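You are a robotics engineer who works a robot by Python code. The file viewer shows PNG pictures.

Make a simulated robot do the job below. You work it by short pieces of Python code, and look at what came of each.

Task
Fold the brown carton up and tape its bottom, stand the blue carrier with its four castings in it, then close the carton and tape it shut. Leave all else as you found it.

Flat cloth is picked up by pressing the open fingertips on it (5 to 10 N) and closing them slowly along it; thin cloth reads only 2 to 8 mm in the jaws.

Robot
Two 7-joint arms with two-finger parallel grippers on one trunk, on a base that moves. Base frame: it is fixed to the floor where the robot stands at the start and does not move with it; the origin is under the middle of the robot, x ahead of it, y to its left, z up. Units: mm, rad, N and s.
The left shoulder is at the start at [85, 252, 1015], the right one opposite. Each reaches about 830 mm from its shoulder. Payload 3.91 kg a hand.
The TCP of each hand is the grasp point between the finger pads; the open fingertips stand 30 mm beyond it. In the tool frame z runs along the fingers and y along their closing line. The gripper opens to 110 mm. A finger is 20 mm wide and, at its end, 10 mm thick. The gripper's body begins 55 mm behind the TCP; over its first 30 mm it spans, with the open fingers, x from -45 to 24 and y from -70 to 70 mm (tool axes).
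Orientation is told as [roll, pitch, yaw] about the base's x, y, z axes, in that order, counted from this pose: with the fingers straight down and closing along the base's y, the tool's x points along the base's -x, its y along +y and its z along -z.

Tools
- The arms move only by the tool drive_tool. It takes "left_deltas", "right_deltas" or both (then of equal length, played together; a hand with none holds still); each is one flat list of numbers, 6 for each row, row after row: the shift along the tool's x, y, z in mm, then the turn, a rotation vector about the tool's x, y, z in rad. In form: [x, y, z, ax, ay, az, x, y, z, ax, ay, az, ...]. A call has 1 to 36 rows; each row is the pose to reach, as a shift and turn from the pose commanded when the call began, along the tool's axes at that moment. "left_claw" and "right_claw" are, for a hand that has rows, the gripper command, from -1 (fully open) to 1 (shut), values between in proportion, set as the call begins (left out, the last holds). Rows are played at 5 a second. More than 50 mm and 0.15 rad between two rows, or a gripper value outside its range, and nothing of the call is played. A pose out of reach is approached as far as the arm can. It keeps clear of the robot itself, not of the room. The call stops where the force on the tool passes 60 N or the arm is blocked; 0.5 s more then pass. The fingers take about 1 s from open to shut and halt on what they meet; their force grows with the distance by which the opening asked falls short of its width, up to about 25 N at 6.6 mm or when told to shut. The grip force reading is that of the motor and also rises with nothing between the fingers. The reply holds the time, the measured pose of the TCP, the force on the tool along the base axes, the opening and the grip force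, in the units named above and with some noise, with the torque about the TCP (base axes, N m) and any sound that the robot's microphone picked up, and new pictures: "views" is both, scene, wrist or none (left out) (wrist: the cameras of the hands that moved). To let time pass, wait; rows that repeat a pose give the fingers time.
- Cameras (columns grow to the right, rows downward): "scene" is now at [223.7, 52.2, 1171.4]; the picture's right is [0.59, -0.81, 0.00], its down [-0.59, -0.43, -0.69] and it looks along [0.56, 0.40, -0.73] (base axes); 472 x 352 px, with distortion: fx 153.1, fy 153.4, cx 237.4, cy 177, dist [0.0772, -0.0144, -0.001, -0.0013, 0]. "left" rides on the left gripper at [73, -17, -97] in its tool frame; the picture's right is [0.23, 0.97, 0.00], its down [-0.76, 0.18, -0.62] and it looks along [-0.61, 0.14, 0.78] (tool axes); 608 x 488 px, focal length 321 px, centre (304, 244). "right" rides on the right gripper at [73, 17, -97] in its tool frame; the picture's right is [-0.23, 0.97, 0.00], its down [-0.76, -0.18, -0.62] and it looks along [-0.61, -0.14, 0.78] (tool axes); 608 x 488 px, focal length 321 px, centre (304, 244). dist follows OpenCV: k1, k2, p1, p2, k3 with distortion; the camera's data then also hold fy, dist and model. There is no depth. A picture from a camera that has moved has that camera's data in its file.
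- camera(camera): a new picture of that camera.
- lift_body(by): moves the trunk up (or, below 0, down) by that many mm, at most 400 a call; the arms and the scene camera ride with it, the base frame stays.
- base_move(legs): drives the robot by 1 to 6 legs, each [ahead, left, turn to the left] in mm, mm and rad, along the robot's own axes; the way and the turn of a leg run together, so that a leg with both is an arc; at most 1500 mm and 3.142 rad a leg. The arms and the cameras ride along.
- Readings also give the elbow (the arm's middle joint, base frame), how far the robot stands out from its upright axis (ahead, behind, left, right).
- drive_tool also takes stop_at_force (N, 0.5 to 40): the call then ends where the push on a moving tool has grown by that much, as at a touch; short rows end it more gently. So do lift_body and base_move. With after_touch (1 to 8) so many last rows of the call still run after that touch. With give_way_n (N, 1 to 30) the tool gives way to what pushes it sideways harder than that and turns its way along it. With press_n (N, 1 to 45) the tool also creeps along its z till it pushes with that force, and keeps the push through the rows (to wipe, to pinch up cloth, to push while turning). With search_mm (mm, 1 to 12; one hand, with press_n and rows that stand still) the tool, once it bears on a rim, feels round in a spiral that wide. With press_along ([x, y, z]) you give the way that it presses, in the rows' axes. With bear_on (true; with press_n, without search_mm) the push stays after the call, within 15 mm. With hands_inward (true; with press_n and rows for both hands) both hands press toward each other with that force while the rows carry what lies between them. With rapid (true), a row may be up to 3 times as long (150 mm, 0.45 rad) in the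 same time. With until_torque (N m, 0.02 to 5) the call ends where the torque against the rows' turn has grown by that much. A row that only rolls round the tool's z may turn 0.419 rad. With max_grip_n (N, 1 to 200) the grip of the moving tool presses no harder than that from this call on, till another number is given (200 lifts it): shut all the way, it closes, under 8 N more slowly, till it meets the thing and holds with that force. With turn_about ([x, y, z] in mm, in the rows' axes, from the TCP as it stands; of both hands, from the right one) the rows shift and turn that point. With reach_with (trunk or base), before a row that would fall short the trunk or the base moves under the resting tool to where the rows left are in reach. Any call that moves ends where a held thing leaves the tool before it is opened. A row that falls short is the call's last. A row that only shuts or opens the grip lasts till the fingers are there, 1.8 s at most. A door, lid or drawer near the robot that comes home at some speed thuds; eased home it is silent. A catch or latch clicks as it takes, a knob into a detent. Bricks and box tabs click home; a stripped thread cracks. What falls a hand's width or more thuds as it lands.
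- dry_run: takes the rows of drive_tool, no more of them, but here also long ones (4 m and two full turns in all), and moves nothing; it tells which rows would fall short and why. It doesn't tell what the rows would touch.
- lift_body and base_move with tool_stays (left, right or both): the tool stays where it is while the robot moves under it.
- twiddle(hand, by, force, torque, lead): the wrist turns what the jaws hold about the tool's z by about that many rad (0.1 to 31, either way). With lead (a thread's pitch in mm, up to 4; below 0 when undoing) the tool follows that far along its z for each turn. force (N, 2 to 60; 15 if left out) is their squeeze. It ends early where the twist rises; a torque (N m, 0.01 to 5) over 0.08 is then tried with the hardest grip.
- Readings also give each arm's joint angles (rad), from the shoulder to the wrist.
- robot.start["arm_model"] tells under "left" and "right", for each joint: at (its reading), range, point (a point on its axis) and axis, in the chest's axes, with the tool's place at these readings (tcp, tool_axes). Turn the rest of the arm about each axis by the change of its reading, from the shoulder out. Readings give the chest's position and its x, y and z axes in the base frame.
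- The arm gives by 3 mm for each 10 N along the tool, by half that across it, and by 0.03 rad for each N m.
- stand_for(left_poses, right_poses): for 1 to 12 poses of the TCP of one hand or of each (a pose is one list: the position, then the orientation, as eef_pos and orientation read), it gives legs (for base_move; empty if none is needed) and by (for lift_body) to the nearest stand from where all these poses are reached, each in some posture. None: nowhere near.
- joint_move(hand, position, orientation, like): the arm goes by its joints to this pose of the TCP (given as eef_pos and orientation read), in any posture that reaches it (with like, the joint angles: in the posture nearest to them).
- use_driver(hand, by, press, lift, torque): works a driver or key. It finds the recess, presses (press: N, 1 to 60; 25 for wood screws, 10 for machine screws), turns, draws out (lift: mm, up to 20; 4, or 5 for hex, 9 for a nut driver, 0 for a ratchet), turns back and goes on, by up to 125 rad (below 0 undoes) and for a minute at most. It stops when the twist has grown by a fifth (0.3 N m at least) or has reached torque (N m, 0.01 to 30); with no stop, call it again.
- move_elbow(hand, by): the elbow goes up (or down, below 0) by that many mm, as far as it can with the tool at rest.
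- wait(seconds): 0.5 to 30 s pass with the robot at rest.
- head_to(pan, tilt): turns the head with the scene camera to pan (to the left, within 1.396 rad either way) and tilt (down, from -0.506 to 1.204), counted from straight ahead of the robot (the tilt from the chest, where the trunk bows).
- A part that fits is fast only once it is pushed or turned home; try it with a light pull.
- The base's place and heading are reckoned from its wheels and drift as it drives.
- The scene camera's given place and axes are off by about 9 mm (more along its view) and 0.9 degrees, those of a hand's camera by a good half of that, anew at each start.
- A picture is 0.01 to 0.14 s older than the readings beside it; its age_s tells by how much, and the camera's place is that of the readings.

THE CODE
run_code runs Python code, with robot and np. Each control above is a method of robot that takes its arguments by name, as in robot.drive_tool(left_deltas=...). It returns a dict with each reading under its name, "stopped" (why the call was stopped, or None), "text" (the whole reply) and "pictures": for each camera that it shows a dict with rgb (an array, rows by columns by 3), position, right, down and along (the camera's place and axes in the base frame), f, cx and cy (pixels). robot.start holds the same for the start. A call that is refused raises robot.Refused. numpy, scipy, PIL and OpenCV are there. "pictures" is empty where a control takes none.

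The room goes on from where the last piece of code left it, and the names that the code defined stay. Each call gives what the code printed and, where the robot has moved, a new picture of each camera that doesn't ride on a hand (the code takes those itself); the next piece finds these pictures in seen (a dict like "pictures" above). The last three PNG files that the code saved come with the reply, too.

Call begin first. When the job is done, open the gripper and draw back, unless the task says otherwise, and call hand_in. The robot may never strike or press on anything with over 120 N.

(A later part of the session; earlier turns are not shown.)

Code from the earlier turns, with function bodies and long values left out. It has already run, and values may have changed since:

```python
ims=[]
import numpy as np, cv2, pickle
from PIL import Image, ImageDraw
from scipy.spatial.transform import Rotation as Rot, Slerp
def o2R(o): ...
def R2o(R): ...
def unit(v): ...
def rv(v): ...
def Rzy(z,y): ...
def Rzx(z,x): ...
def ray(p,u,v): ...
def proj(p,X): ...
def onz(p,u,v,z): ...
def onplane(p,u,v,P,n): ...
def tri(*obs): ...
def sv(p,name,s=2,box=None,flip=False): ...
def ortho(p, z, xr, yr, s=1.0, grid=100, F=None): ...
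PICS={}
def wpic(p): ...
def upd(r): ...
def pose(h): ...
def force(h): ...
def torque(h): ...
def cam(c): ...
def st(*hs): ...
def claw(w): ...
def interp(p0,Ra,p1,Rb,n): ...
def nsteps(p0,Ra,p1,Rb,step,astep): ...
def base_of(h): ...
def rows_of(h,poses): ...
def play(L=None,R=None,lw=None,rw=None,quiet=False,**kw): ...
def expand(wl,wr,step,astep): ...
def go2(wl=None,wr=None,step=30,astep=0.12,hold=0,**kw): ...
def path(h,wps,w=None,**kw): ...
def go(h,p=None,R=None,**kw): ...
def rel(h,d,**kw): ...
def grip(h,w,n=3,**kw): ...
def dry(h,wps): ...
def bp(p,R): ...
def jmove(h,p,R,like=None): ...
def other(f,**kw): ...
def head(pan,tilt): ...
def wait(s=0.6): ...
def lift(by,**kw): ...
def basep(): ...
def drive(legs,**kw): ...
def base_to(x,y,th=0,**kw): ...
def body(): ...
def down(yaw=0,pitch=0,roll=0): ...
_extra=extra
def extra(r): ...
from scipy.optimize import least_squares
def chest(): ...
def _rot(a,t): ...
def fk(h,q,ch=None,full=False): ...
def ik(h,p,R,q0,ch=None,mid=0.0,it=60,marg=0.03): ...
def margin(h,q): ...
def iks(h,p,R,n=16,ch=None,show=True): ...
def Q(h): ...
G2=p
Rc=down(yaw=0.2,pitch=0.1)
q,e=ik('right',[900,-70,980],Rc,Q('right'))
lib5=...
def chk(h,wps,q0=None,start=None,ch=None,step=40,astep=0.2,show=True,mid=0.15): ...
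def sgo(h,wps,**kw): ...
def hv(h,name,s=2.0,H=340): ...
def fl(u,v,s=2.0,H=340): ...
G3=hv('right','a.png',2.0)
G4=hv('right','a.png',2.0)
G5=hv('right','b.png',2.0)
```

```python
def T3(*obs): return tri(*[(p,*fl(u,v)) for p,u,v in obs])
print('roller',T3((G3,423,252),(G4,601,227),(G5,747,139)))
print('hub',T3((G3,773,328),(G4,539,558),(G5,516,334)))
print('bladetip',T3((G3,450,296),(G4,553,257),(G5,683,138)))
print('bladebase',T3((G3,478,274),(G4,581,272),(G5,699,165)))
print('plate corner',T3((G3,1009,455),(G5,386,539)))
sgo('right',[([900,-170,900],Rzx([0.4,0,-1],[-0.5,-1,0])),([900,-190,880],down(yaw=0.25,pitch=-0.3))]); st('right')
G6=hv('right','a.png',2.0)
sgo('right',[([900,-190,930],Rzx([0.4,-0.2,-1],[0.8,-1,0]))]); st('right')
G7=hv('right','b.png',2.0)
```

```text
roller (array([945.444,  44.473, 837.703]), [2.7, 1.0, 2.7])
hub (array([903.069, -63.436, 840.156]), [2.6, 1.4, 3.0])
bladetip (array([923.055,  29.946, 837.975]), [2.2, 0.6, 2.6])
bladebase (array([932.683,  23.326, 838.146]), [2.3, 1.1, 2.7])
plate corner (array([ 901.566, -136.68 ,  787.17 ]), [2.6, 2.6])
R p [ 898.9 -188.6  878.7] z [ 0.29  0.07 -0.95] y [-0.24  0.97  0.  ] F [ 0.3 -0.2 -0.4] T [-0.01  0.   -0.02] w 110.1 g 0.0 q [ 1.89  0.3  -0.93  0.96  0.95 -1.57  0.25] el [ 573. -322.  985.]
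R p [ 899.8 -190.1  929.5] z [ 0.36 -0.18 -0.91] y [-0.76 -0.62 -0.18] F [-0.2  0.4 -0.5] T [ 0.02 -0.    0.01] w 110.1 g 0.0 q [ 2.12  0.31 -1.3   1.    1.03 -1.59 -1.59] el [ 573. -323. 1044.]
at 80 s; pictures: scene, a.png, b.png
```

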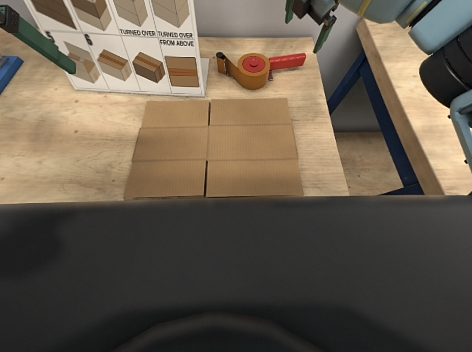

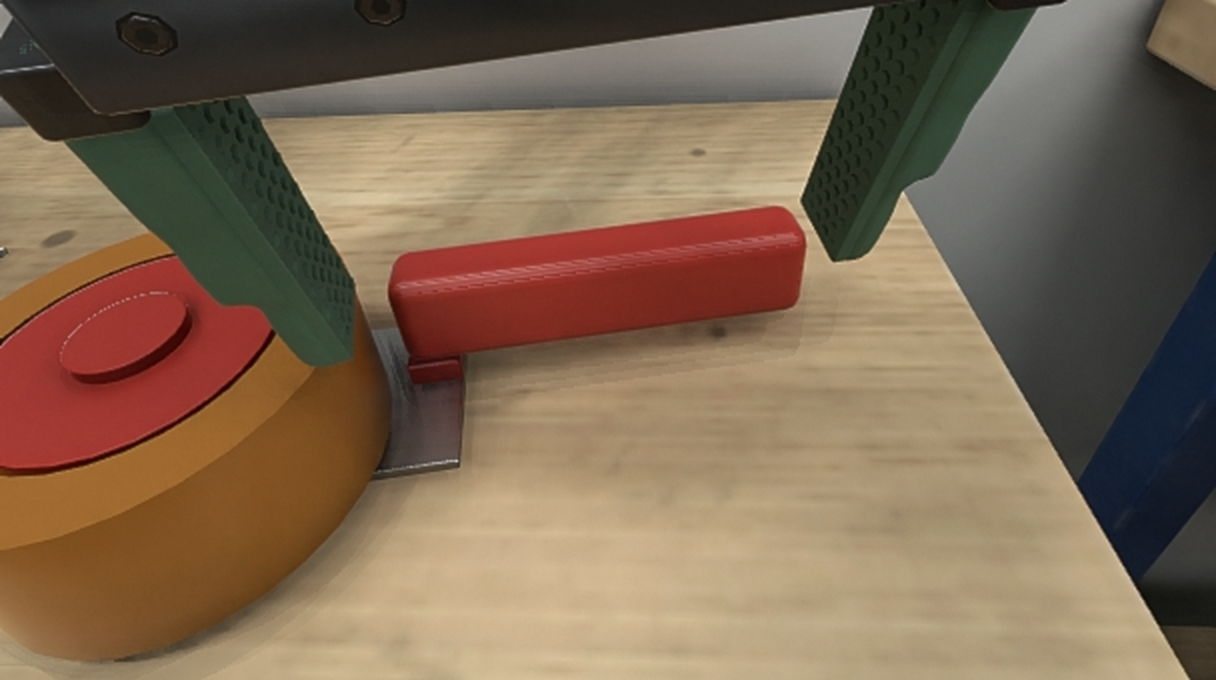

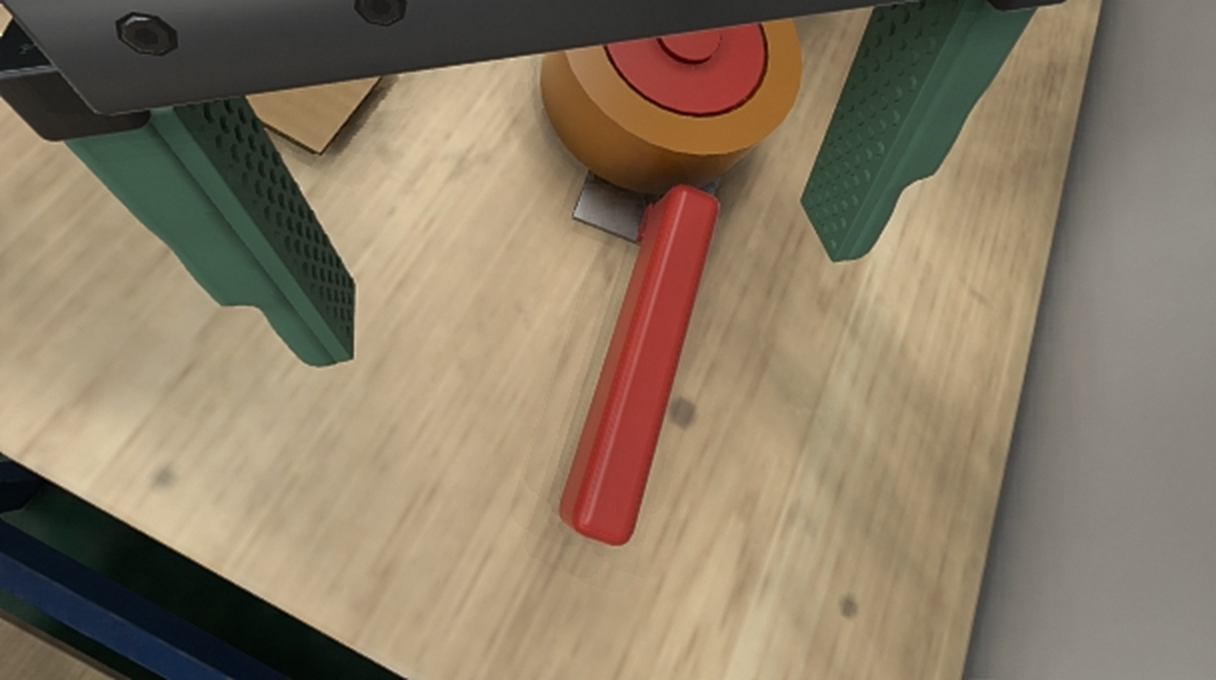

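```python
lib6=r'''
CAL={'left':np.zeros(6),'right':np.zeros(6),'scene':np.zeros(6)}
def corr(p,c):
    q=dict(p); raw=p.get('raw') or {k:p[k] for k in ('position','right','down','along')}
    M=np.stack([raw['right'],raw['down'],raw['along']],1); M=Rot.from_matrix(M).as_matrix(); M2=M@rv(c[3:])
    q.update(position=raw['position']+M@c[:3],right=M2[:,0],down=M2[:,1],along=M2[:,2],raw=raw); return q
def ba(pts,sp=4.0,sa=0.007,zs=None):
    names=list(pts); X0=np.array([tri(*pts[n])[0] for n in names])
    def res(x):
        c=x[:6]; X=x[6:].reshape(-1,3); r=[c[:3]/sp,c[3:]/sa]
        for n,P in zip(names,X):
            for p,u,v in pts[n]: r.append((proj(corr(p,c),P)[0]-[u,v])/0.8)
        return np.concatenate(r)
    s=least_squares(res,np.r_[np.zeros(6),X0.ravel()],x_scale=np.r_[1,1,1,.003,.003,.003,np.ones(X0.size)],loss='soft_l1')
    print('cal',s.x[:6],'rms',np.sqrt(np.mean(s.fun[6:]**2))*0.8)
    return s.x[:6],dict(zip(names,s.x[6:].reshape(-1,3)))
def cam(c):
    r=robot.camera(camera=c); PICS[c]=corr(wpic(r['pictures'][c]),CAL[c]); return PICS[c]
def head(pan,tilt): other(robot.head_to,pan=pan,tilt=tilt); return corr(PICS['scene'],CAL['scene'])
def T3(*obs): return tri(*[(p,*fl(u,v)) for p,u,v in obs])
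'''
open('lib6.py','w').write(lib6); exec(lib6)
obs=dict(roller=[(G3,423,252),(G4,601,227),(G5,747,139)],hub=[(G3,773,328),(G4,539,558),(G5,516,334),(G6,125,333)],
bt=[(G3,450,296),(G4,553,257),(G5,683,138)],bb=[(G3,478,274),(G4,581,272),(G5,699,165)],pc=[(G3,1009,455),(G5,386,539),(G6,459,462),(G7,573,216)],
k1=[(G4,687,248),(G6,58,238)],k2=[(G6,716,331),(G7,682,412)],k3=[(G3,1014,171),(G6,698,152),(G7,848,606)],cc=[(G5,35,506),(G7,319,152)],cf=[(G3,389,259),(G4,665,220)])
obs={k:[(p,*fl(u,v)) for p,u,v in o] for k,o in obs.items()}
c,P=ba(obs); CAL['right']=c
for k in P: print(k,P[k].round(1))
G3,G4,G5,G6,G7=[corr(g,c) for g in (G3,G4,G5,G6,G7)]
a=ortho(G5,P['roller'][2],(820,1020),(-200,100),3,grid=50); b=ortho(G7,828,(820,1020),(-300,0),3,grid=50)
Image.fromarray(np.vstack([a,b])).save('o.png')
```

```text
cal [-3.716 -0.636 -3.473  0.004  0.002 -0.008] rms 6.444416805566232
roller [950.5  46.7 832.4]
hub [906.5 -66.1 836.5]
bt [927.4  31.5 832.6]
bb [937.3  24.5 833.1]
pc [ 904.4 -142.   782.2]
k1 [1023.1   74.6  779.7]
k2 [ 998.5 -185.6  735.5]
k3 [1079.9 -227.3  777.9]
cc [ 804.9 -175.5  792.3]
cf [1017.1   95.3  778.3]
at 80 s; pictures: o.png
```

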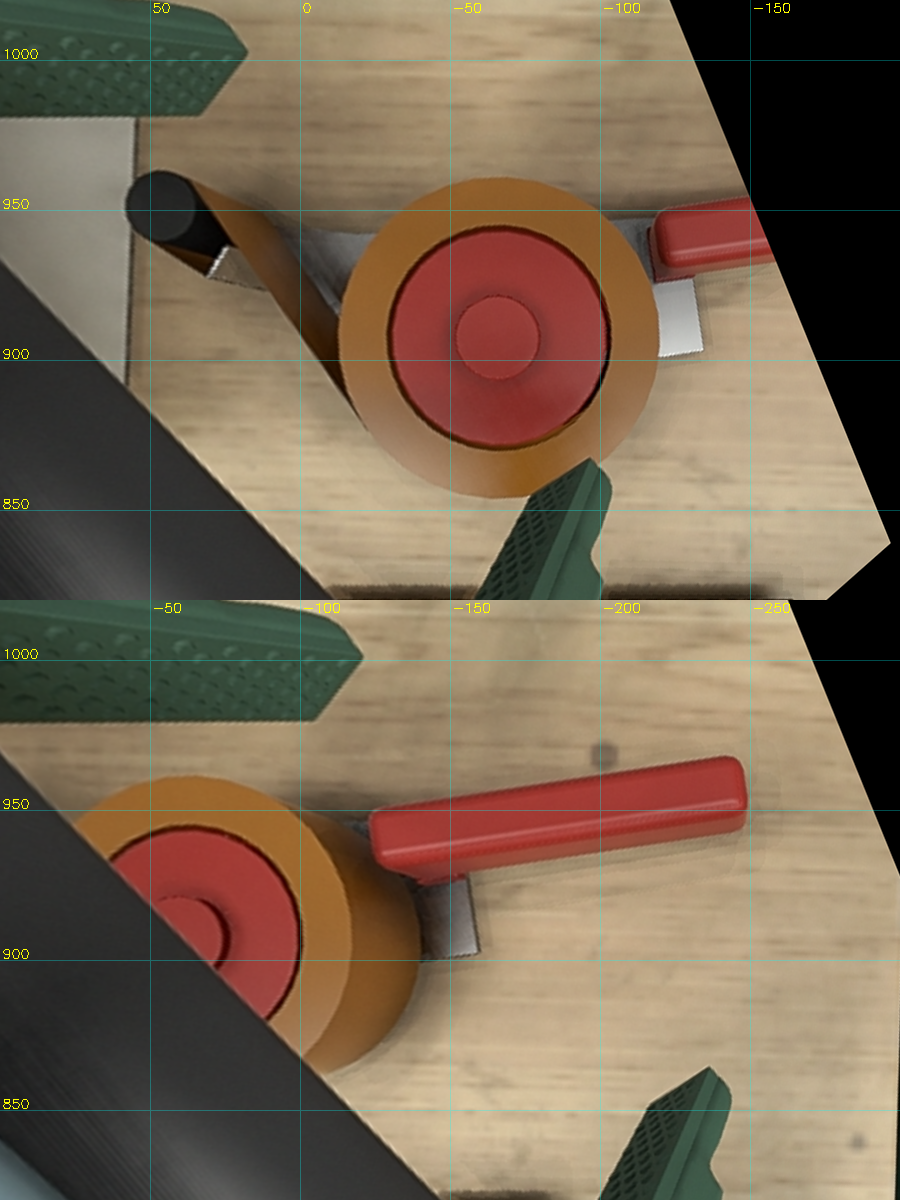

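```python
obs.pop('k2')
c,P=ba(obs); CAL['right']=c
for k in P: print(k,P[k].round(1),[(proj(corr(p,c),P[k])[0]-[u,v]).round(1) for p,u,v in obs[k]])
GP=P
G3,G4,G5,G6,G7=[corr(g,c) for g in (G3,G4,G5,G6,G7)]
print(T3((G6,798,243),(G7,572,520)),T3((G6,395,292),(G7,668,192)))
sgo('right',[([750,-200,1050],down(pitch=-0.3))])
chk('left',[([780,700,980],down(yaw=0.5,pitch=-0.4))])
```

```text
cal [-3.281 -0.833 -3.678  0.002  0.001 -0.009] rms 0.416064670834716
roller [950.5  46.8 832.6] [array([-0.5, -0.4]), array([-0.5,  0.3]), array([0.1, 0.5])]
hub [906.4 -66.1 836.5] [array([0.3, 0.1]), array([-0.8, -0.6]), array([0.4, 1. ]), array([-0. , -0.2])]
bt [927.3  31.5 832.7] [array([-0. ,  0.1]), array([ 0.2, -0.2]), array([-0.2,  0.1])]
bb [937.2  24.5 833.2] [array([ 0.1, -0. ]), array([-0.4, -0.4]), array([0.1, 0.5])]
pc [ 904.3 -142.   782.4] [array([0.3, 0.2]), array([ 0.9, -0.1]), array([ 0.3, -0.1]), array([-0.3, -0.6])]
k1 [1024.1   75.6  778.9] [array([-0.1, -0. ]), array([ 0., -0.])]
k3 [1079.3 -227.2  778.9] [array([0.2, 0.4]), array([-0.1, -0.1]), array([0.2, 0. ])]
cc [ 805.  -175.5  792.2] [array([0.6, 0.5]), array([-1.1, -0.7])]
cf [1017.2   95.3  778.4] [array([-0.4, -0.3]), array([-0.1,  0.7])]
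(array([ 949.402, -245.921,  823.745]), [0.8, 0.8]) (array([ 929.422, -128.168,  826.256]), [1.6, 1.6])
  chk l [780. 700. 980.] err 0.0 m 0.17 [ 2.24  0.95 -1.2   0.54  1.18 -1.45  0.04] el [ 460.  508. 1081.]
at 84 s; pictures: scene
```

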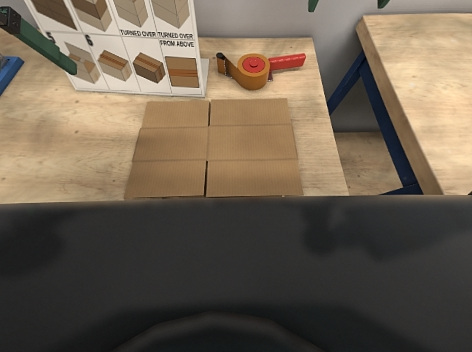

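```python
LV=[]
for p,R in [([640,360,930],down(yaw=0,pitch=-0.1)),([620,330,930],down(yaw=-1.2,pitch=0)),([640,380,930],down(yaw=-2.2,pitch=0)),([620,380,930],down(yaw=0.9,pitch=0.0))]:
    sgo('left',[(p,R)]); wait(0.5); LV.append(cam('left'))
st('left')
ims_=[ortho(p,779,(430,850),(100,600),1.2,grid=100) for p in LV]
Image.fromarray(np.vstack([np.hstack(ims_[:2]),np.hstack(ims_[2:])])).save('o.png')
```

```text
L p [621.7 379.4 930.9] z [-0.  0. -1.] y [-0.78  0.62  0.  ] F [ 0.1  0.7 -0.4] T [0.01 0.02 0.01] w 109.9 g 0.0 q [ 1.87  1.21 -1.04  1.98  1.6  -1.87  1.64] el [ 386.  557. 1032.]
at 98 s; pictures: scene, o.png
```

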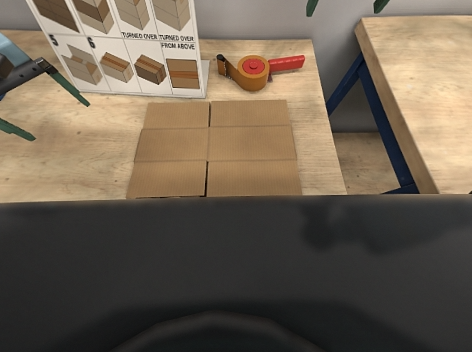

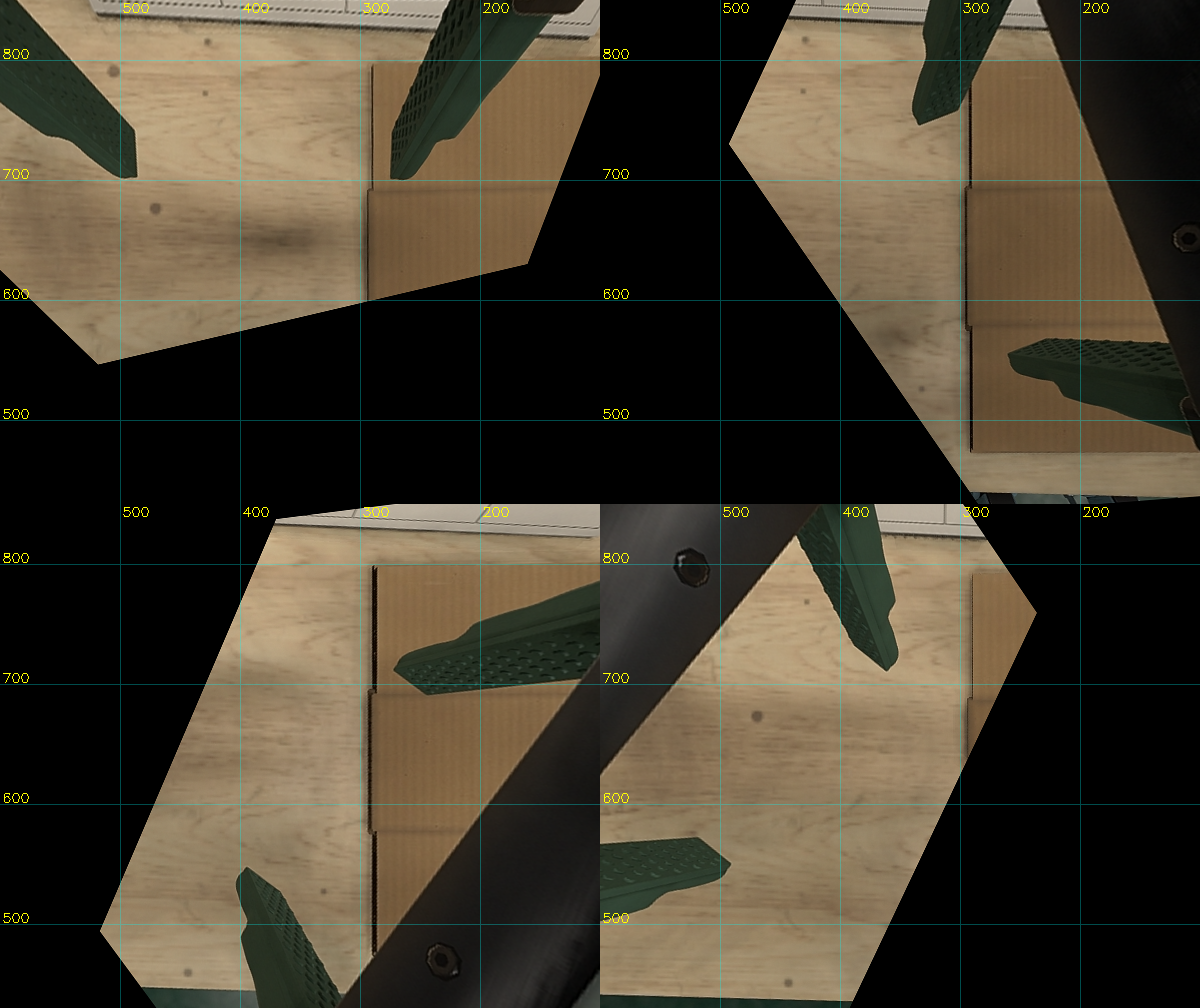

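```python
def handmask(p):
    g=p['rgb'].astype(int); m=(g[...,0]>g[...,1]+3)&(g[...,0]>85); m[310:]=False
    return cv2.erode(m.astype('u1')*255,np.ones((9,9),'u1'))
def automatch(V,z,xr,yr,s=1.5,pts=None,R=16,S=12):
    O=[cv2.cvtColor(ortho(p,z,xr,yr,s,grid=0),cv2.COLOR_RGB2GRAY).astype('f4') for p in V]
    M=[ortho(dict(p,rgb=np.dstack([handmask(p)]*3)),z,xr,yr,s,grid=0)[...,0]>128 for p in V]
    O=[cv2.GaussianBlur(o,(0,0),1.0)-cv2.GaussianBlur(o,(0,0),7) for o in O]
    out={}
    for r in range(R+S,O[0].shape[0]-R-S,30):
        for c in range(R+S,O[0].shape[1]-R-S,30):
            ok=[i for i in range(len(V)) if M[i][r-R-S:r+R+S+1,c-R-S:c+R+S+1].all()]
            if len(ok)<2: continue
            T=O[ok[0]][r-R:r+R+1,c-R:c+R+1]; L=[(ok[0],r,c)]
            for j in ok[1:]:
                m=cv2.matchTemplate(O[j][r-R-S:r+R+S+1,c-R-S:c+R+S+1],T,cv2.TM_CCOEFF_NORMED); a,b=np.unravel_index(m.argmax(),m.shape)
                if m.max()>0.75 and 0<a<2*S and 0<b<2*S:
                    da=0.5*(m[a-1,b]-m[a+1,b])/(m[a-1,b]-2*m[a,b]+m[a+1,b]); db=0.5*(m[a,b-1]-m[a,b+1])/(m[a,b-1]-2*m[a,b]+m[a,b+1])
                    L.append((j,r+a-S+da,c+b-S+db))
            if len(L)>1: out[(r,c)]=[(V[i],*proj(V[i],[xr[1]-rr/s,yr[1]-cc/s,z])[0]) for i,rr,cc in L]
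    return out
ob=automatch(LV,779,(450,820),(300,600)); print(len(ob),np.bincount([len(v) for v in ob.values()]))
c,P=ba(ob); Z=np.array(list(P.values())); print(np.median(Z[:,2]),Z[:,2].std()); CAL['left']=c
```

```text
106 [ 0  0 61 33 12]
cal [ -1.659  12.844 -12.819   0.006  -0.005   0.001] rms 0.4472428112938543
792.1576651224991 3.5205142187651046
at 98 s; pictures: none, as the robot has not moved
```

```python
sgo('left',[([600,420,830],down(yaw=0,pitch=0))],w=0)
r=rel('left',[0,0,-30],step=2,stop_at_force=3); st('left'); wait(0.6); st('left')
rel('left',[0,0,60]); st('left')
```

```text
off left 9.8 0.003
  >> stopped in row 12 (left hand): the force on the tool changed by as much as was asked; the commanded pose now lies on the row's line, as far along as the tool got stopped in row 12 (left hand): the force on the tool changed by as much as was asked; the commanded pose now lies on the row's line, as far along as the tool got
L p [600.1 420.8 809.9] z [-0. -0. -1.] y [-0.  1. -0.] F [1.1 0.1 0.9] T [0.02 0.03 0.03] w 0.0 g 18.9 q [ 1.59  1.36 -1.12  2.    1.43 -1.53  0.62] el [ 335.  574. 1016.]
L p [600.2 420.9 809.9] z [-0. -0. -1.] y [-0.  1. -0.] F [-0.6 -0.4  0.2] T [ 0.01  0.02 -0.05] w 0.0 g 19.2 q [ 1.59  1.36 -1.12  2.    1.43 -1.53  0.62] el [ 332.  575. 1012.]
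L p [597.3 420.1 870.2] z [ 0. -0. -1.] y [-0.01  1.   -0.  ] F [ 0.1 -0.8  0.2] T [-0.03  0.02 -0.04] w 0.0 g 18.8 q [ 1.67  1.37 -1.03  2.03  1.52 -1.68  0.63] el [ 334.  572. 1028.]
at 104 s; pictures: scene
```

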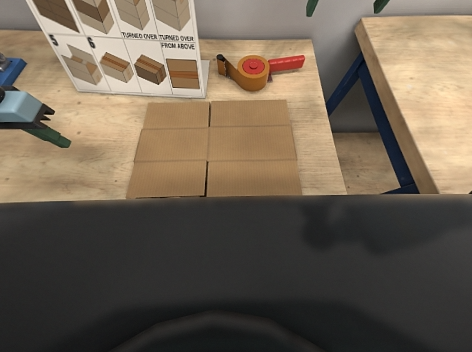

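```python
ZT=779.5
def resp(c):
    r=[c[:3]/4,c[3:]/0.007]; cc={id(p):corr(p,c) for p in LV}
    for o in ob.values():
        X=np.array([onz(cc[id(p)],u,v,ZT) for p,u,v in o]); r.append(((X-X.mean(0))[:,:2]/1.0).ravel())
    return np.concatenate(r)
s=least_squares(resp,np.zeros(6),x_scale=[1,1,1,.003,.003,.003]); print(s.x,np.sqrt(np.mean(s.fun[6:]**2)),np.sqrt(np.mean(resp(np.zeros(6))[6:]**2)))
CAL['left']=s.x; LV=[corr(p,s.x) for p in LV]
grip('left',110)
Rl=Rzx([0.25,-0.5,-0.83],[0.0,1,0])
sgo('left',[([600,400,880],Rl)]); st('left')
V1=hv('left','a.png',2.0); print(V1['position'])
```

```text
[-1.57   5.755 -5.894  0.005 -0.006  0.003] 0.5684128446894934 1.798886061959412
L p [601.  400.3 880.1] z [ 0.25 -0.5  -0.83] y [ 0.96 -0.01  0.29] F [ 0.9  0.3 -0.2] T [ 0.    0.02 -0.02] w 109.9 g 0.0 q [ 1.52  1.61 -1.02  2.01  2.   -1.06 -1.39] el [ 263.  587. 1062.]
[568.546 515.457 928.054]
at 109 s; pictures: scene, a.png
```

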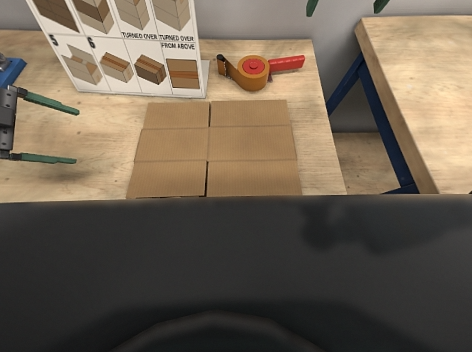

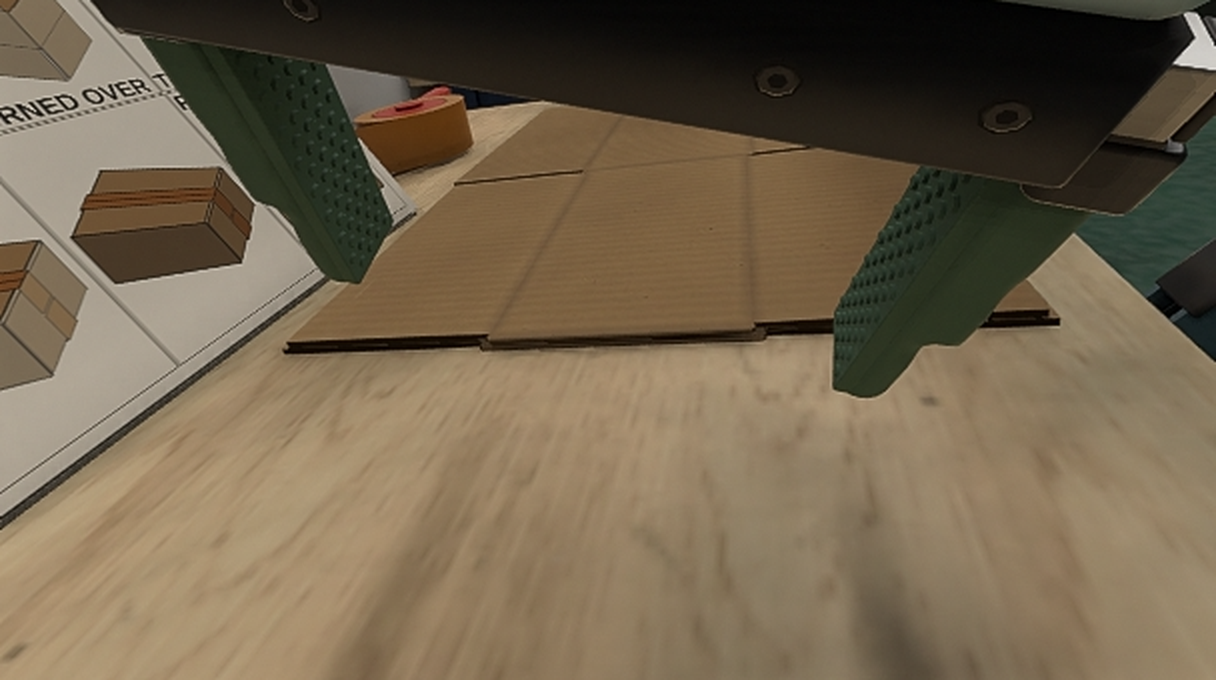

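```python
def tool_ray(h,p,u,v,z=30):
    P,R=pose(h); X=onplane(p,u,v,P+R[:,2]*z,R[:,2]); return (R.T@(X-P)).round(1)
print([tool_ray('left',V1,*fl(*uv)) for uv in [(362,282),(392,220),(834,388),(835,313)]])
sgo('right',[([620,-200,1000],down(yaw=0.8,pitch=-0.2)),([620,-225,880],Rzx([0.2,0.45,-0.85],[0,-1,0]))]); st('right')
V2=hv('right','a.png',2.0); print(V2['position'])
print([tool_ray('right',V2,*fl(*uv)) for uv in [(352,358),(352,283),(835,260),(802,202)]])
```

```text
[array([ 7.4, 57.7, 30. ]), array([-11.4,  58.5,  30. ]), array([  8.6, -54.1,  30. ]), array([ -9.9, -54.1,  30. ])]
R p [ 619.9 -226.   878.8] z [ 0.2   0.46 -0.87] y [-0.97  0.   -0.23] F [-0.4  0.4  0.5] T [-0.01 -0.01 -0.01] w 110.1 g 0.1 q [ 1.77  1.22 -1.18  2.22  1.58 -1.16 -0.65] el [ 389. -551. 1010.]
[ 593.865 -340.585  928.609]
[array([ 8.6, 54.5, 30. ]), array([-10.4,  54.9,  30. ]), array([  8.2, -57.9,  30. ]), array([ -9.9, -57.2,  30. ])]
at 113 s; pictures: scene, a.png
```

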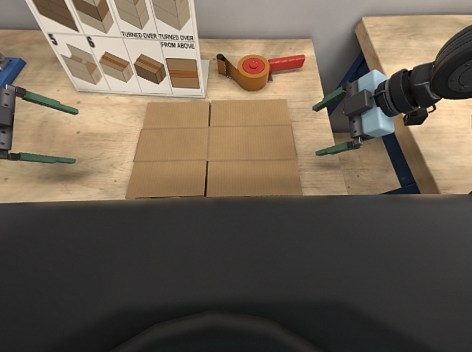

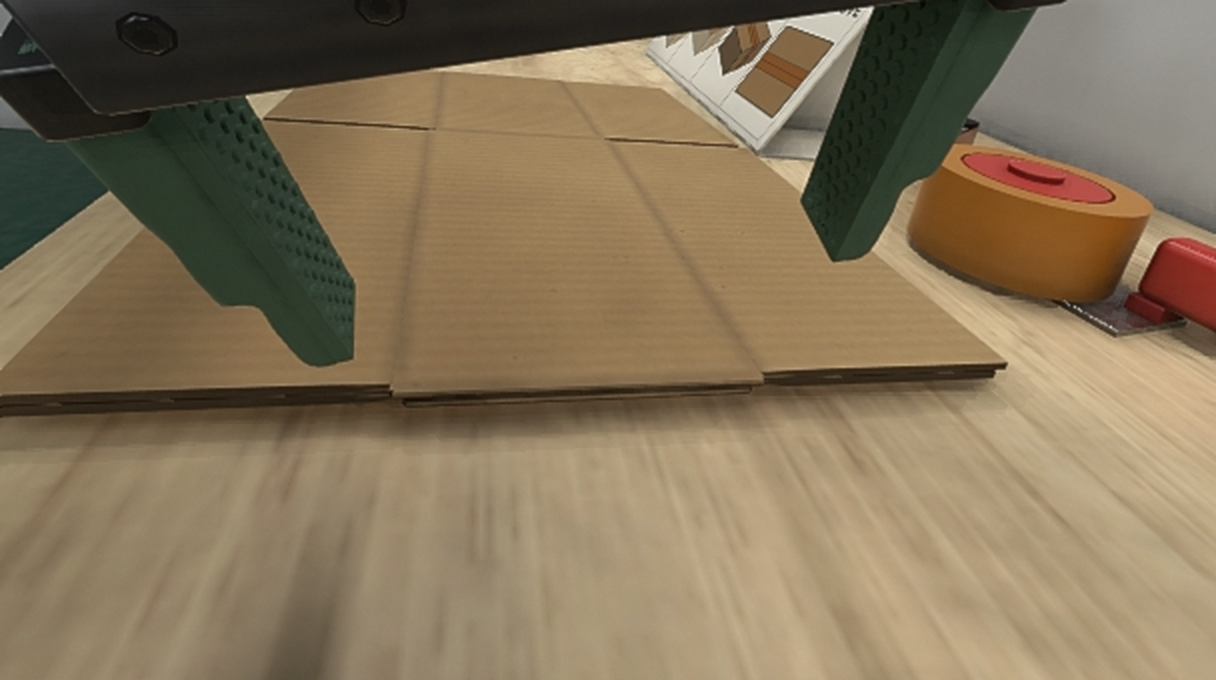

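```python
def Z(p,u,v,z): return onz(p,*fl(u,v),z).round(1)
print('D far',T3((V1,583,171),(V2,608,139)),'D near',T3((V1,749,154),(V2,435,128)),'slot far',T3((V1,456,183),(V2,736,145)))
print('left',[Z(V1,*uv,787) for uv in [(287,342),(488,335),(755,325),(1048,310)]])
print('right',[Z(V2,*uv,793) for uv in [(1005,362),(763,376),(392,388)]])
sgo('right',[([620,-150,980],down(yaw=0.3,pitch=-0.2))])
S2=head(-0.6,0.8); sv(S2,'a.png',2)
```

```text
D far (array([696.315,  75.331, 793.514]), [0.3, 0.3]) D near (array([577.577,  76.91 , 793.247]), [1.9, 1.9]) slot far (array([795.656,  80.354, 794.907]), [2.2, 2.2])
left [array([799.9, 282.8, 787. ]), array([693. , 285.4, 787. ]), array([576.9, 287.7, 787. ]), array([473.1, 287.1, 787. ])]
right [array([ 804.7, -173.1,  793. ]), array([ 700. , -177.1,  793. ]), array([ 577.8, -177.6,  793. ])]
at 117 s; pictures: scene, a.png
```

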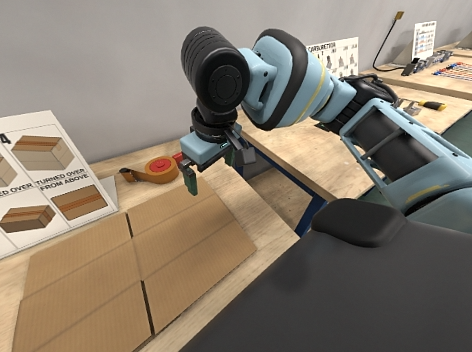

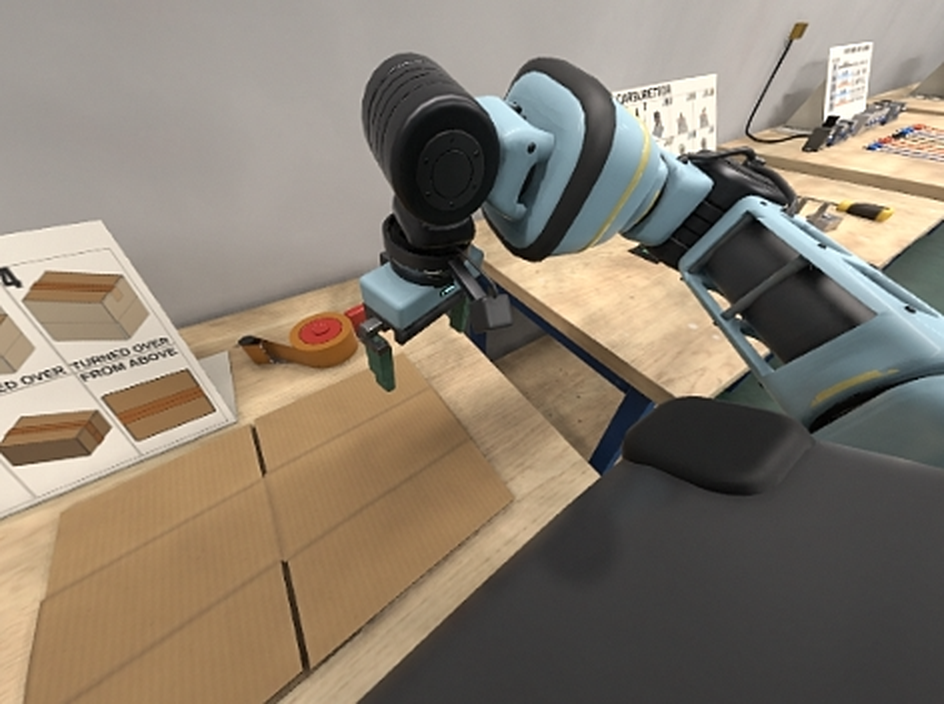

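```python
W1,W2=wpic(ims[1]),wpic(ims[2])
print(tri((W1,1108/3,640/3),(W2,665/3,595/3)),tri((W1,818/3,358/3),(W2,297/3,467/3),(G2,*fl(1195,62,2.2))))
RL=down(yaw=-np.pi/2); RR=down(yaw=np.pi/2)
chk('left',[([636,310,880],RL),([636,303,811],RL)])
chk('right',[([638,-197,880],RR),([638,-197,812],RR),([638,-100,990],RR)])
```

```text
(array([ 440.074, -479.613,  803.576]), [3.5, 3.5]) (array([1112.92 , -451.044,  841.929]), [4.6, 7.9, 3.3])
  chk l [636. 310. 880.] err 0.0 m 0.24 [ 1.86  1.05 -1.17  2.01  1.5  -1.76 -0.66] el [ 428.  531. 1013.]
  chk l [636. 303. 811.] err 0.0 m 0.34 [ 1.82  1.05 -1.35  2.    1.4  -1.58 -0.65] el [ 426.  529. 1002.]
  chk r [ 638. -197.  880.] err 0.0 m 0.31 [ 2.18  0.82 -1.58  2.02  1.61 -1.58 -0.37] el [ 499. -472. 1066.]
  chk r [ 638. -197.  812.] err 0.0 m 0.48 [ 2.07  0.82 -1.65  2.    1.47 -1.47 -0.37] el [ 499. -471. 1035.]
  chk r [ 638. -100.  990.] err 0.0 m 0.33 [ 2.42  0.53 -1.53  1.84  1.85 -1.68 -0.23] el [ 541. -390. 1139.]
at 117 s; pictures: none, as the robot has not moved
```

```python
head(0.05,1.0)
go2([([636,312,880],RL)],[([638,-200,880],RR)],lw=70,rw=70)
go2([([636,306,812],RL)],[([638,-196,812],RR)],step=15,stop_at_force=5); st()
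rel('left',[0,-9,0],step=2); st('left')
r=rel('right',[0,14,0],step=1.5,stop_at_force=4); wait(0.6); st()
sv(cam('scene'),'a.png',2)
```

```text
L p [636.  307.5 810.3] z [-0.01  0.   -1.  ] y [ 1.   -0.   -0.01] F [-0.4 -0.2 -0.6] T [0.04 0.03 0.05] w 69.7 g 0.0 q [ 1.71  1.04 -1.22  1.99  1.37 -1.64 -0.68] el [423. 529. 986.]
R p [ 638.7 -198.2  812.8] z [-0.  0. -1.] y [-1.  0.  0.] F [ 0.   0.7 -0.8] T [0.01 0.03 0.01] w 69.8 g 0.0 q [ 1.87  0.81 -1.42  2.    1.39 -1.61 -0.39] el [ 493. -468.  993.]
L p [634.6 296.8 811.1] z [-0.    0.01 -1.  ] y [ 1. -0. -0.] F [0.5 0.7 1. ] T [0.05 0.01 0.03] w 69.7 g 0.2 q [ 1.71  1.02 -1.22  2.    1.36 -1.65 -0.65] el [428. 523. 983.]
  off right 7.4 0.005
  >> stopped in row 8 (right hand): the force on the tool changed by as much as was asked; the commanded pose now lies on the row's line, as far along as the tool got stopped in row 8 (right hand): the force on the tool changed by as much as was asked; the commanded pose now lies on the row's line, as far along as the tool got
L p [635.3 298.8 809.9] z [-0.01  0.01 -1.  ] y [ 1.    0.   -0.01] F [ 0.2  0.7 -0.3] T [0.03 0.   0.05] w 69.7 g 0.1 q [ 1.71  1.02 -1.22  2.    1.36 -1.66 -0.65] el [431. 526. 981.]
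R p [ 640.5 -191.6  810.8] z [ 0. -0. -1.] y [-1.  0. -0.] F [-0.2 -0.1 -0.3] T [0.   0.   0.05] w 69.8 g 0.2 q [ 1.87  0.79 -1.42  1.99  1.39 -1.61 -0.38] el [ 500. -463.  995.]
at 129 s; pictures: scene, a.png
```

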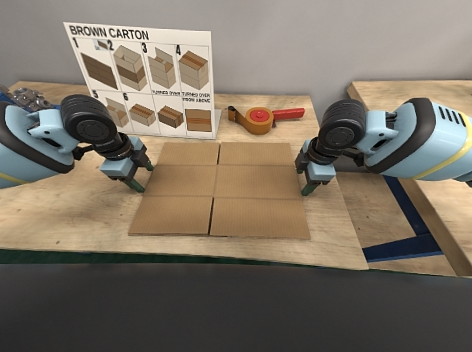

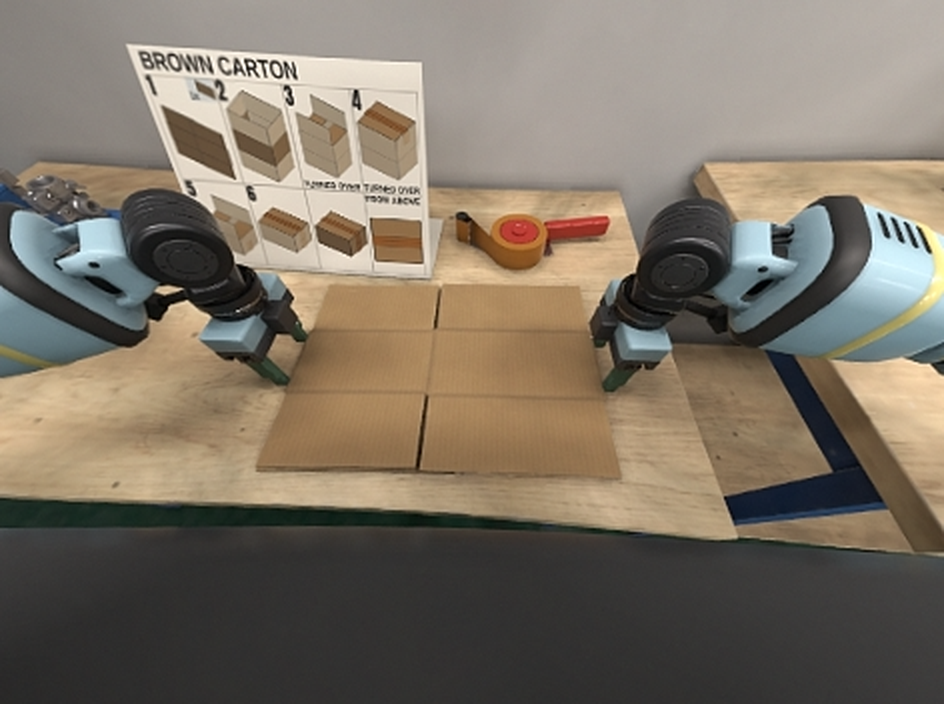

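```python
_play=play
import re
def extra(r):
    s=' | '.join(s for s in _extra(r).split(' | ') if 'joints allow' not in s)
    if r['stopped']: s=s.replace(r['stopped'],'')
    return s
def wdir(h,d): return [float(x) for x in base_of(h)[1].T@unit(d)]
r=path('right',[(None,None)]*5,press_n=7,press_along=wdir('right',[0,1,0])); st()
r=rel('right',[0,0,30],step=3,press_n=7,press_along=wdir('right',[0,1,0])); st()
hv('left','b.png',1.5)
sv(cam('scene'),'a.png',2)
```

```text
L p [636.  301.7 811.6] z [-0.01  0.01 -1.  ] y [ 1.    0.01 -0.01] F [0.  4.1 0.2] T [0.1  0.02 0.04] w 69.8 g 0.0 q [ 1.71  1.02 -1.22  2.    1.36 -1.66 -0.65] el [431. 526. 981.]
R p [ 638.2 -189.6  811.3] z [ 0. -0. -1.] y [-1.   -0.01  0.  ] F [-0.9 -4.6 -0.3] T [-0.1  -0.1   0.02] w 69.9 g 0.1 q [ 1.87  0.78 -1.42  1.99  1.38 -1.62 -0.38] el [ 502. -462.  994.]
L p [636.  302.  811.3] z [-0.01  0.02 -1.  ] y [ 1.    0.01 -0.01] F [-0.8  6.  -0.4] T [ 0.17 -0.05  0.03] w 69.8 g 0.3 q [ 1.71  1.02 -1.22  2.    1.36 -1.66 -0.65] el [431. 526. 981.]
R p [ 639.2 -187.5  841.2] z [-0. -0. -1.] y [-1. -0.  0.] F [-0.9 -5.1 -1.1] T [-0.12  0.01  0.06] w 69.9 g 0.3 q [ 1.92  0.78 -1.38  2.    1.44 -1.67 -0.37] el [ 502. -462. 1006.]
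at 133 s; pictures: scene, b.png, a.png
```

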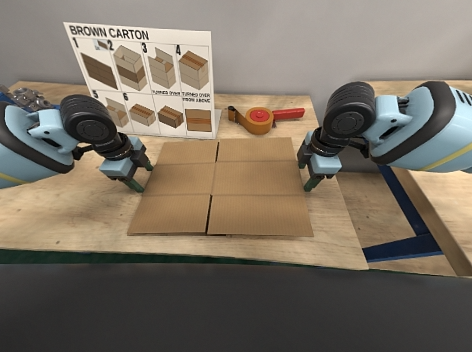

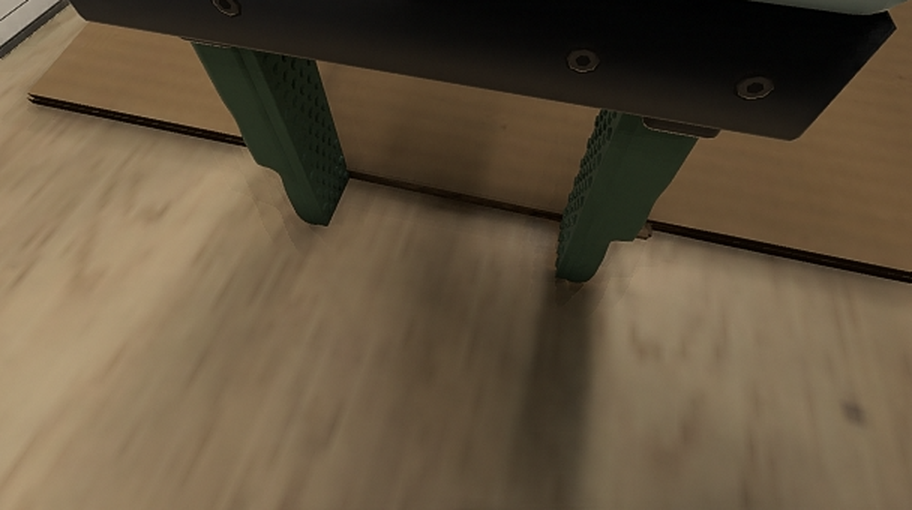

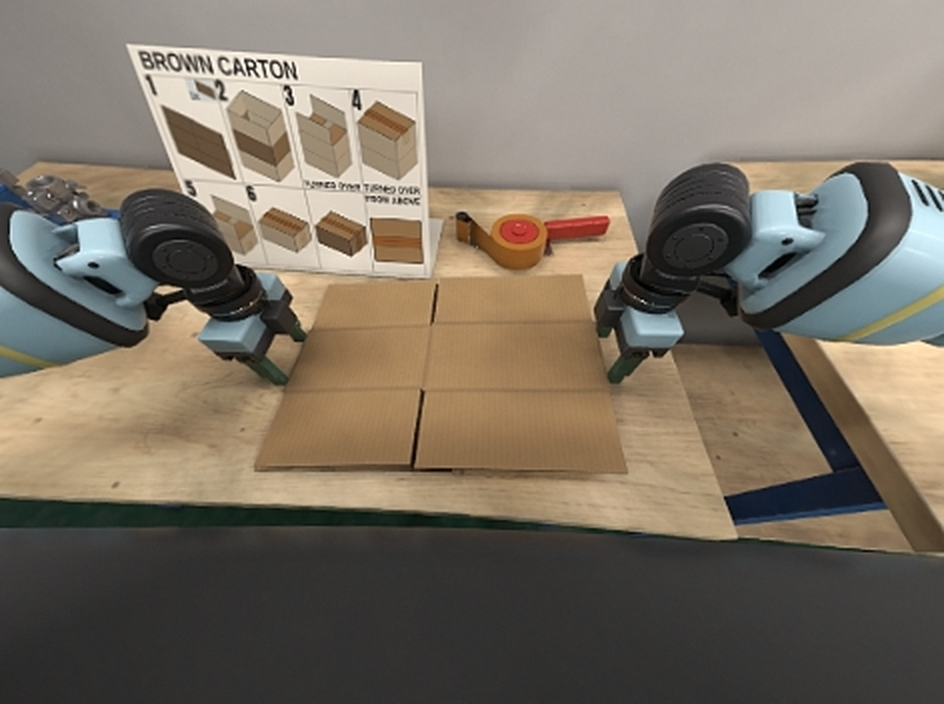

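```python
r=rel('right',[0,6,45],step=3,press_n=7,press_along=wdir('right',[0,1,0])); st()
hv('right','b.png',1.5)
sv(cam('scene'),'a.png',2)
```

```text
L p [636.  302.2 811.3] z [-0.01  0.02 -1.  ] y [ 1.    0.01 -0.01] F [0.1 5.8 0.7] T [ 0.12 -0.06  0.03] w 69.8 g 0.1 q [ 1.71  1.02 -1.22  2.    1.36 -1.66 -0.65] el [426. 527. 984.]
R p [ 638.9 -182.6  887. ] z [-0. -0. -1.] y [-1. -0.  0.] F [-1.1 -4.2  0.2] T [-0.12  0.07  0.03] w 69.9 g 0.1 q [ 1.98  0.76 -1.32  2.    1.53 -1.75 -0.34] el [ 509. -459. 1027.]
at 136 s; pictures: scene, b.png, a.png
```

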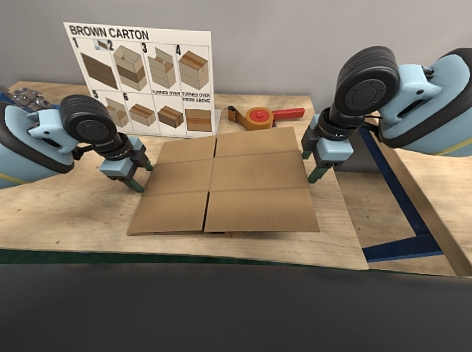

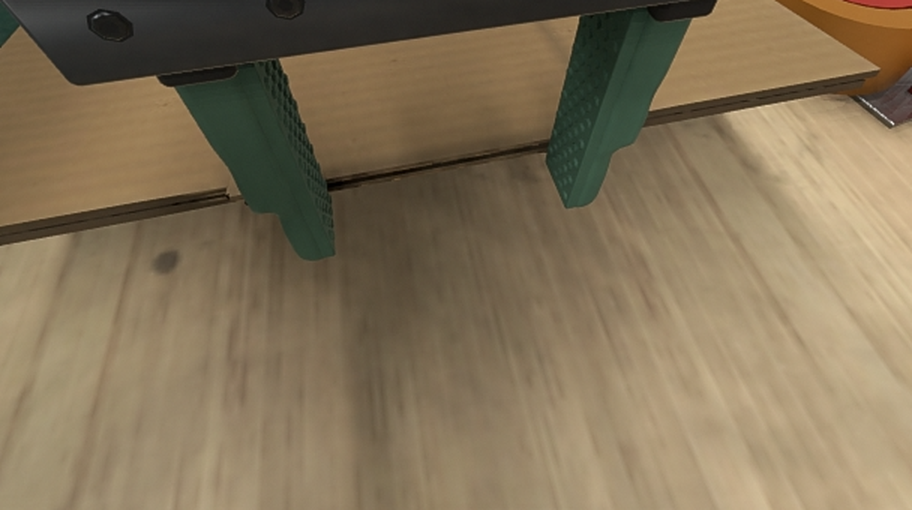

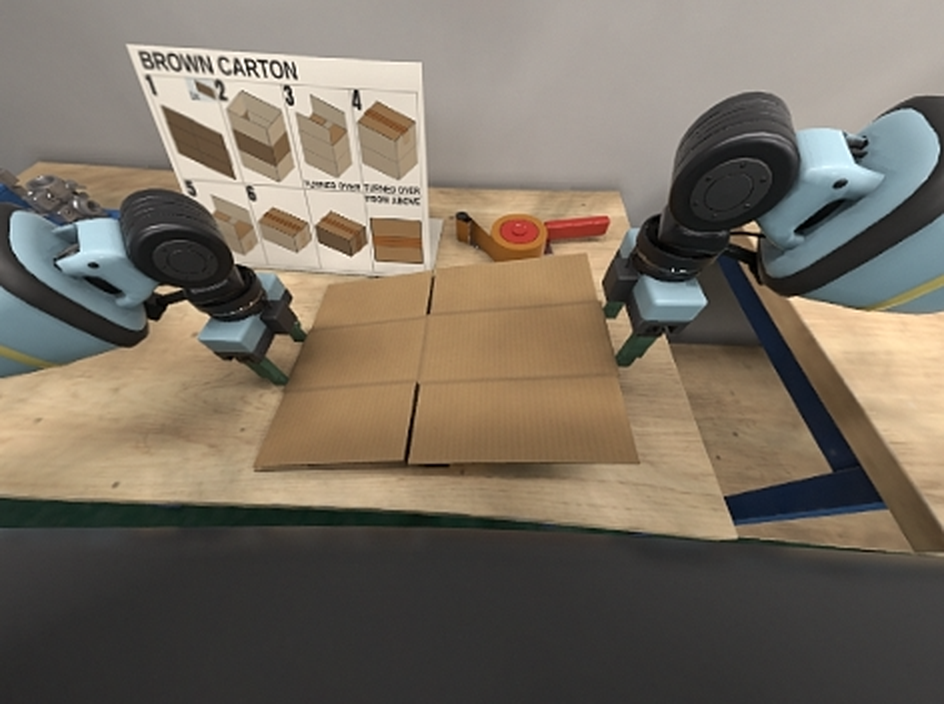

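```python
for i in range(6):
    r=rel('right',[0,1.5,0],step=1.5,hold=2,quiet=True)
    print(pose('right')[0].round(1),force('right').round(1),pose('left')[0].round(1),force('left').round(1),r['stopped'])
    if abs(force('right')[1])>24: break
sv(cam('scene'),'a.png',2)
```

```text
[ 639.9 -182.1  886.5] [-0.5 -7.3  0.6] [636.3 300.6 810.1] [-0.   5.6 -0.4] None
[ 638.7 -179.9  885.6] [ 0.4 -6.9  0.8] [636.3 300.8 810.1] [ 0.7  7.6 -0.6] None
[ 638.9 -178.7  885.6] [-1.  -7.2  0. ] [636.3 300.9 810.1] [ 0.4  7.  -0.7] None
[ 638.7 -175.6  886. ] [-0.5 -6.3  0.6] [636.3 300.8 810.1] [-0.2  6.6 -0.5] None
[ 640.3 -174.4  886.3] [ 0.3 -6.3 -0.4] [636.3 300.8 810.1] [ 0.7  6.6 -0.6] None
[ 639.4 -172.8  888. ] [ 0.9 -6.2  0.8] [636.3 300.8 810.1] [ 0.4  5.9 -0.7] None
at 140 s; pictures: scene, a.png
```

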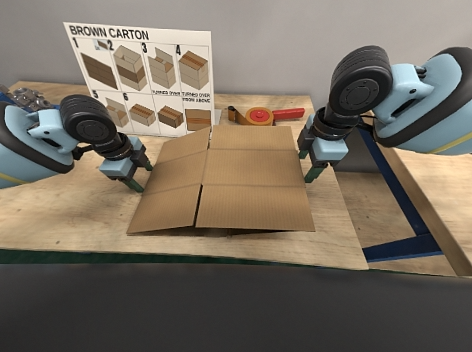

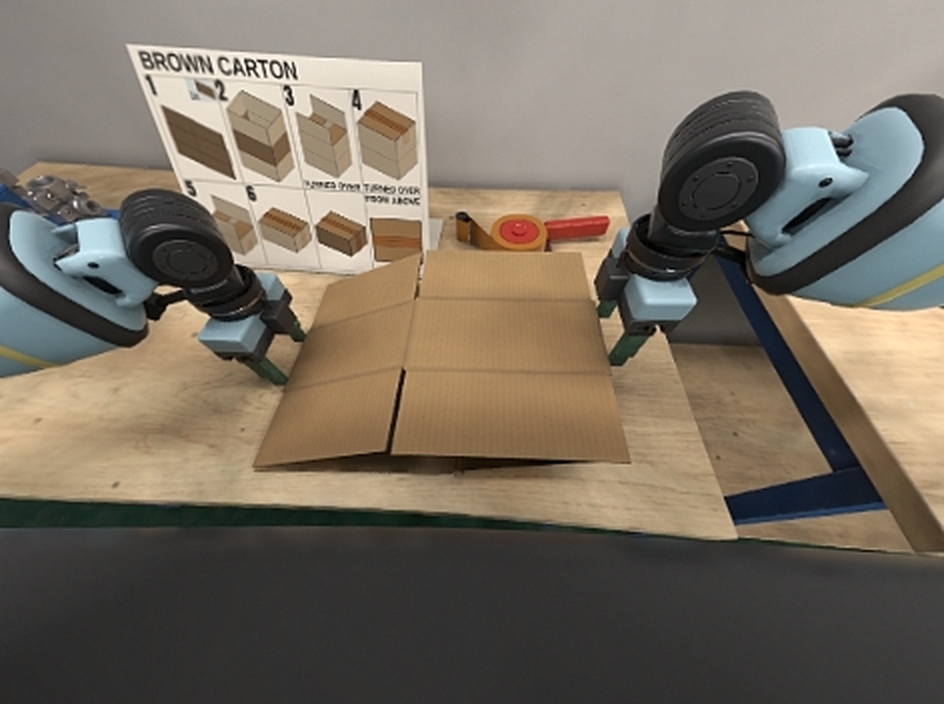

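```python
def arcC(al,ov): 
    a=np.radians(al); return [639,33.8-214*np.cos(a)-10,ZT+30+214*np.sin(a)-ov]
for al,ov in [(30,9),(37,10),(44,12),(52,15),(60,18)]:
    r=go('right',arcC(al,ov),RR,step=6,hold=2,quiet=True)
    print(al,pose('right')[0].round(1),force('right').round(1),pose('left')[0].round(1),force('left').round(1),r['stopped'])
    if np.linalg.norm(force('right'))>20: break
sv(cam('scene'),'a.png',2)
```

```text
30 [ 639.4 -162.1  908.6] [ -0.3 -10.5   4.1] [635.7 302.3 808.9] [-0.1  9.7 -0.1] None
37 [ 640.9 -147.4  930.7] [ -1.3 -12.2   5.5] [635.2 302.1 810. ] [ 0.6  9.1 -1.1] None
44 [ 640.1 -131.5  948.7] [  0.  -12.5   7.6] [635.2 302.6 810. ] [ 0.8 10.6 -0.2] None
52 [ 639.7 -106.1  964.1] [-0.5 -4.8  4.1] [635.9 301.9 810.5] [ 0.1  7.6 -0.3] None
60 [639.5 -81.9 979.2] [-0.7 -2.7  1.9] [636.  300.8 809.4] [ 0.4  4.6 -0.2] None
at 148 s; pictures: scene, a.png
```

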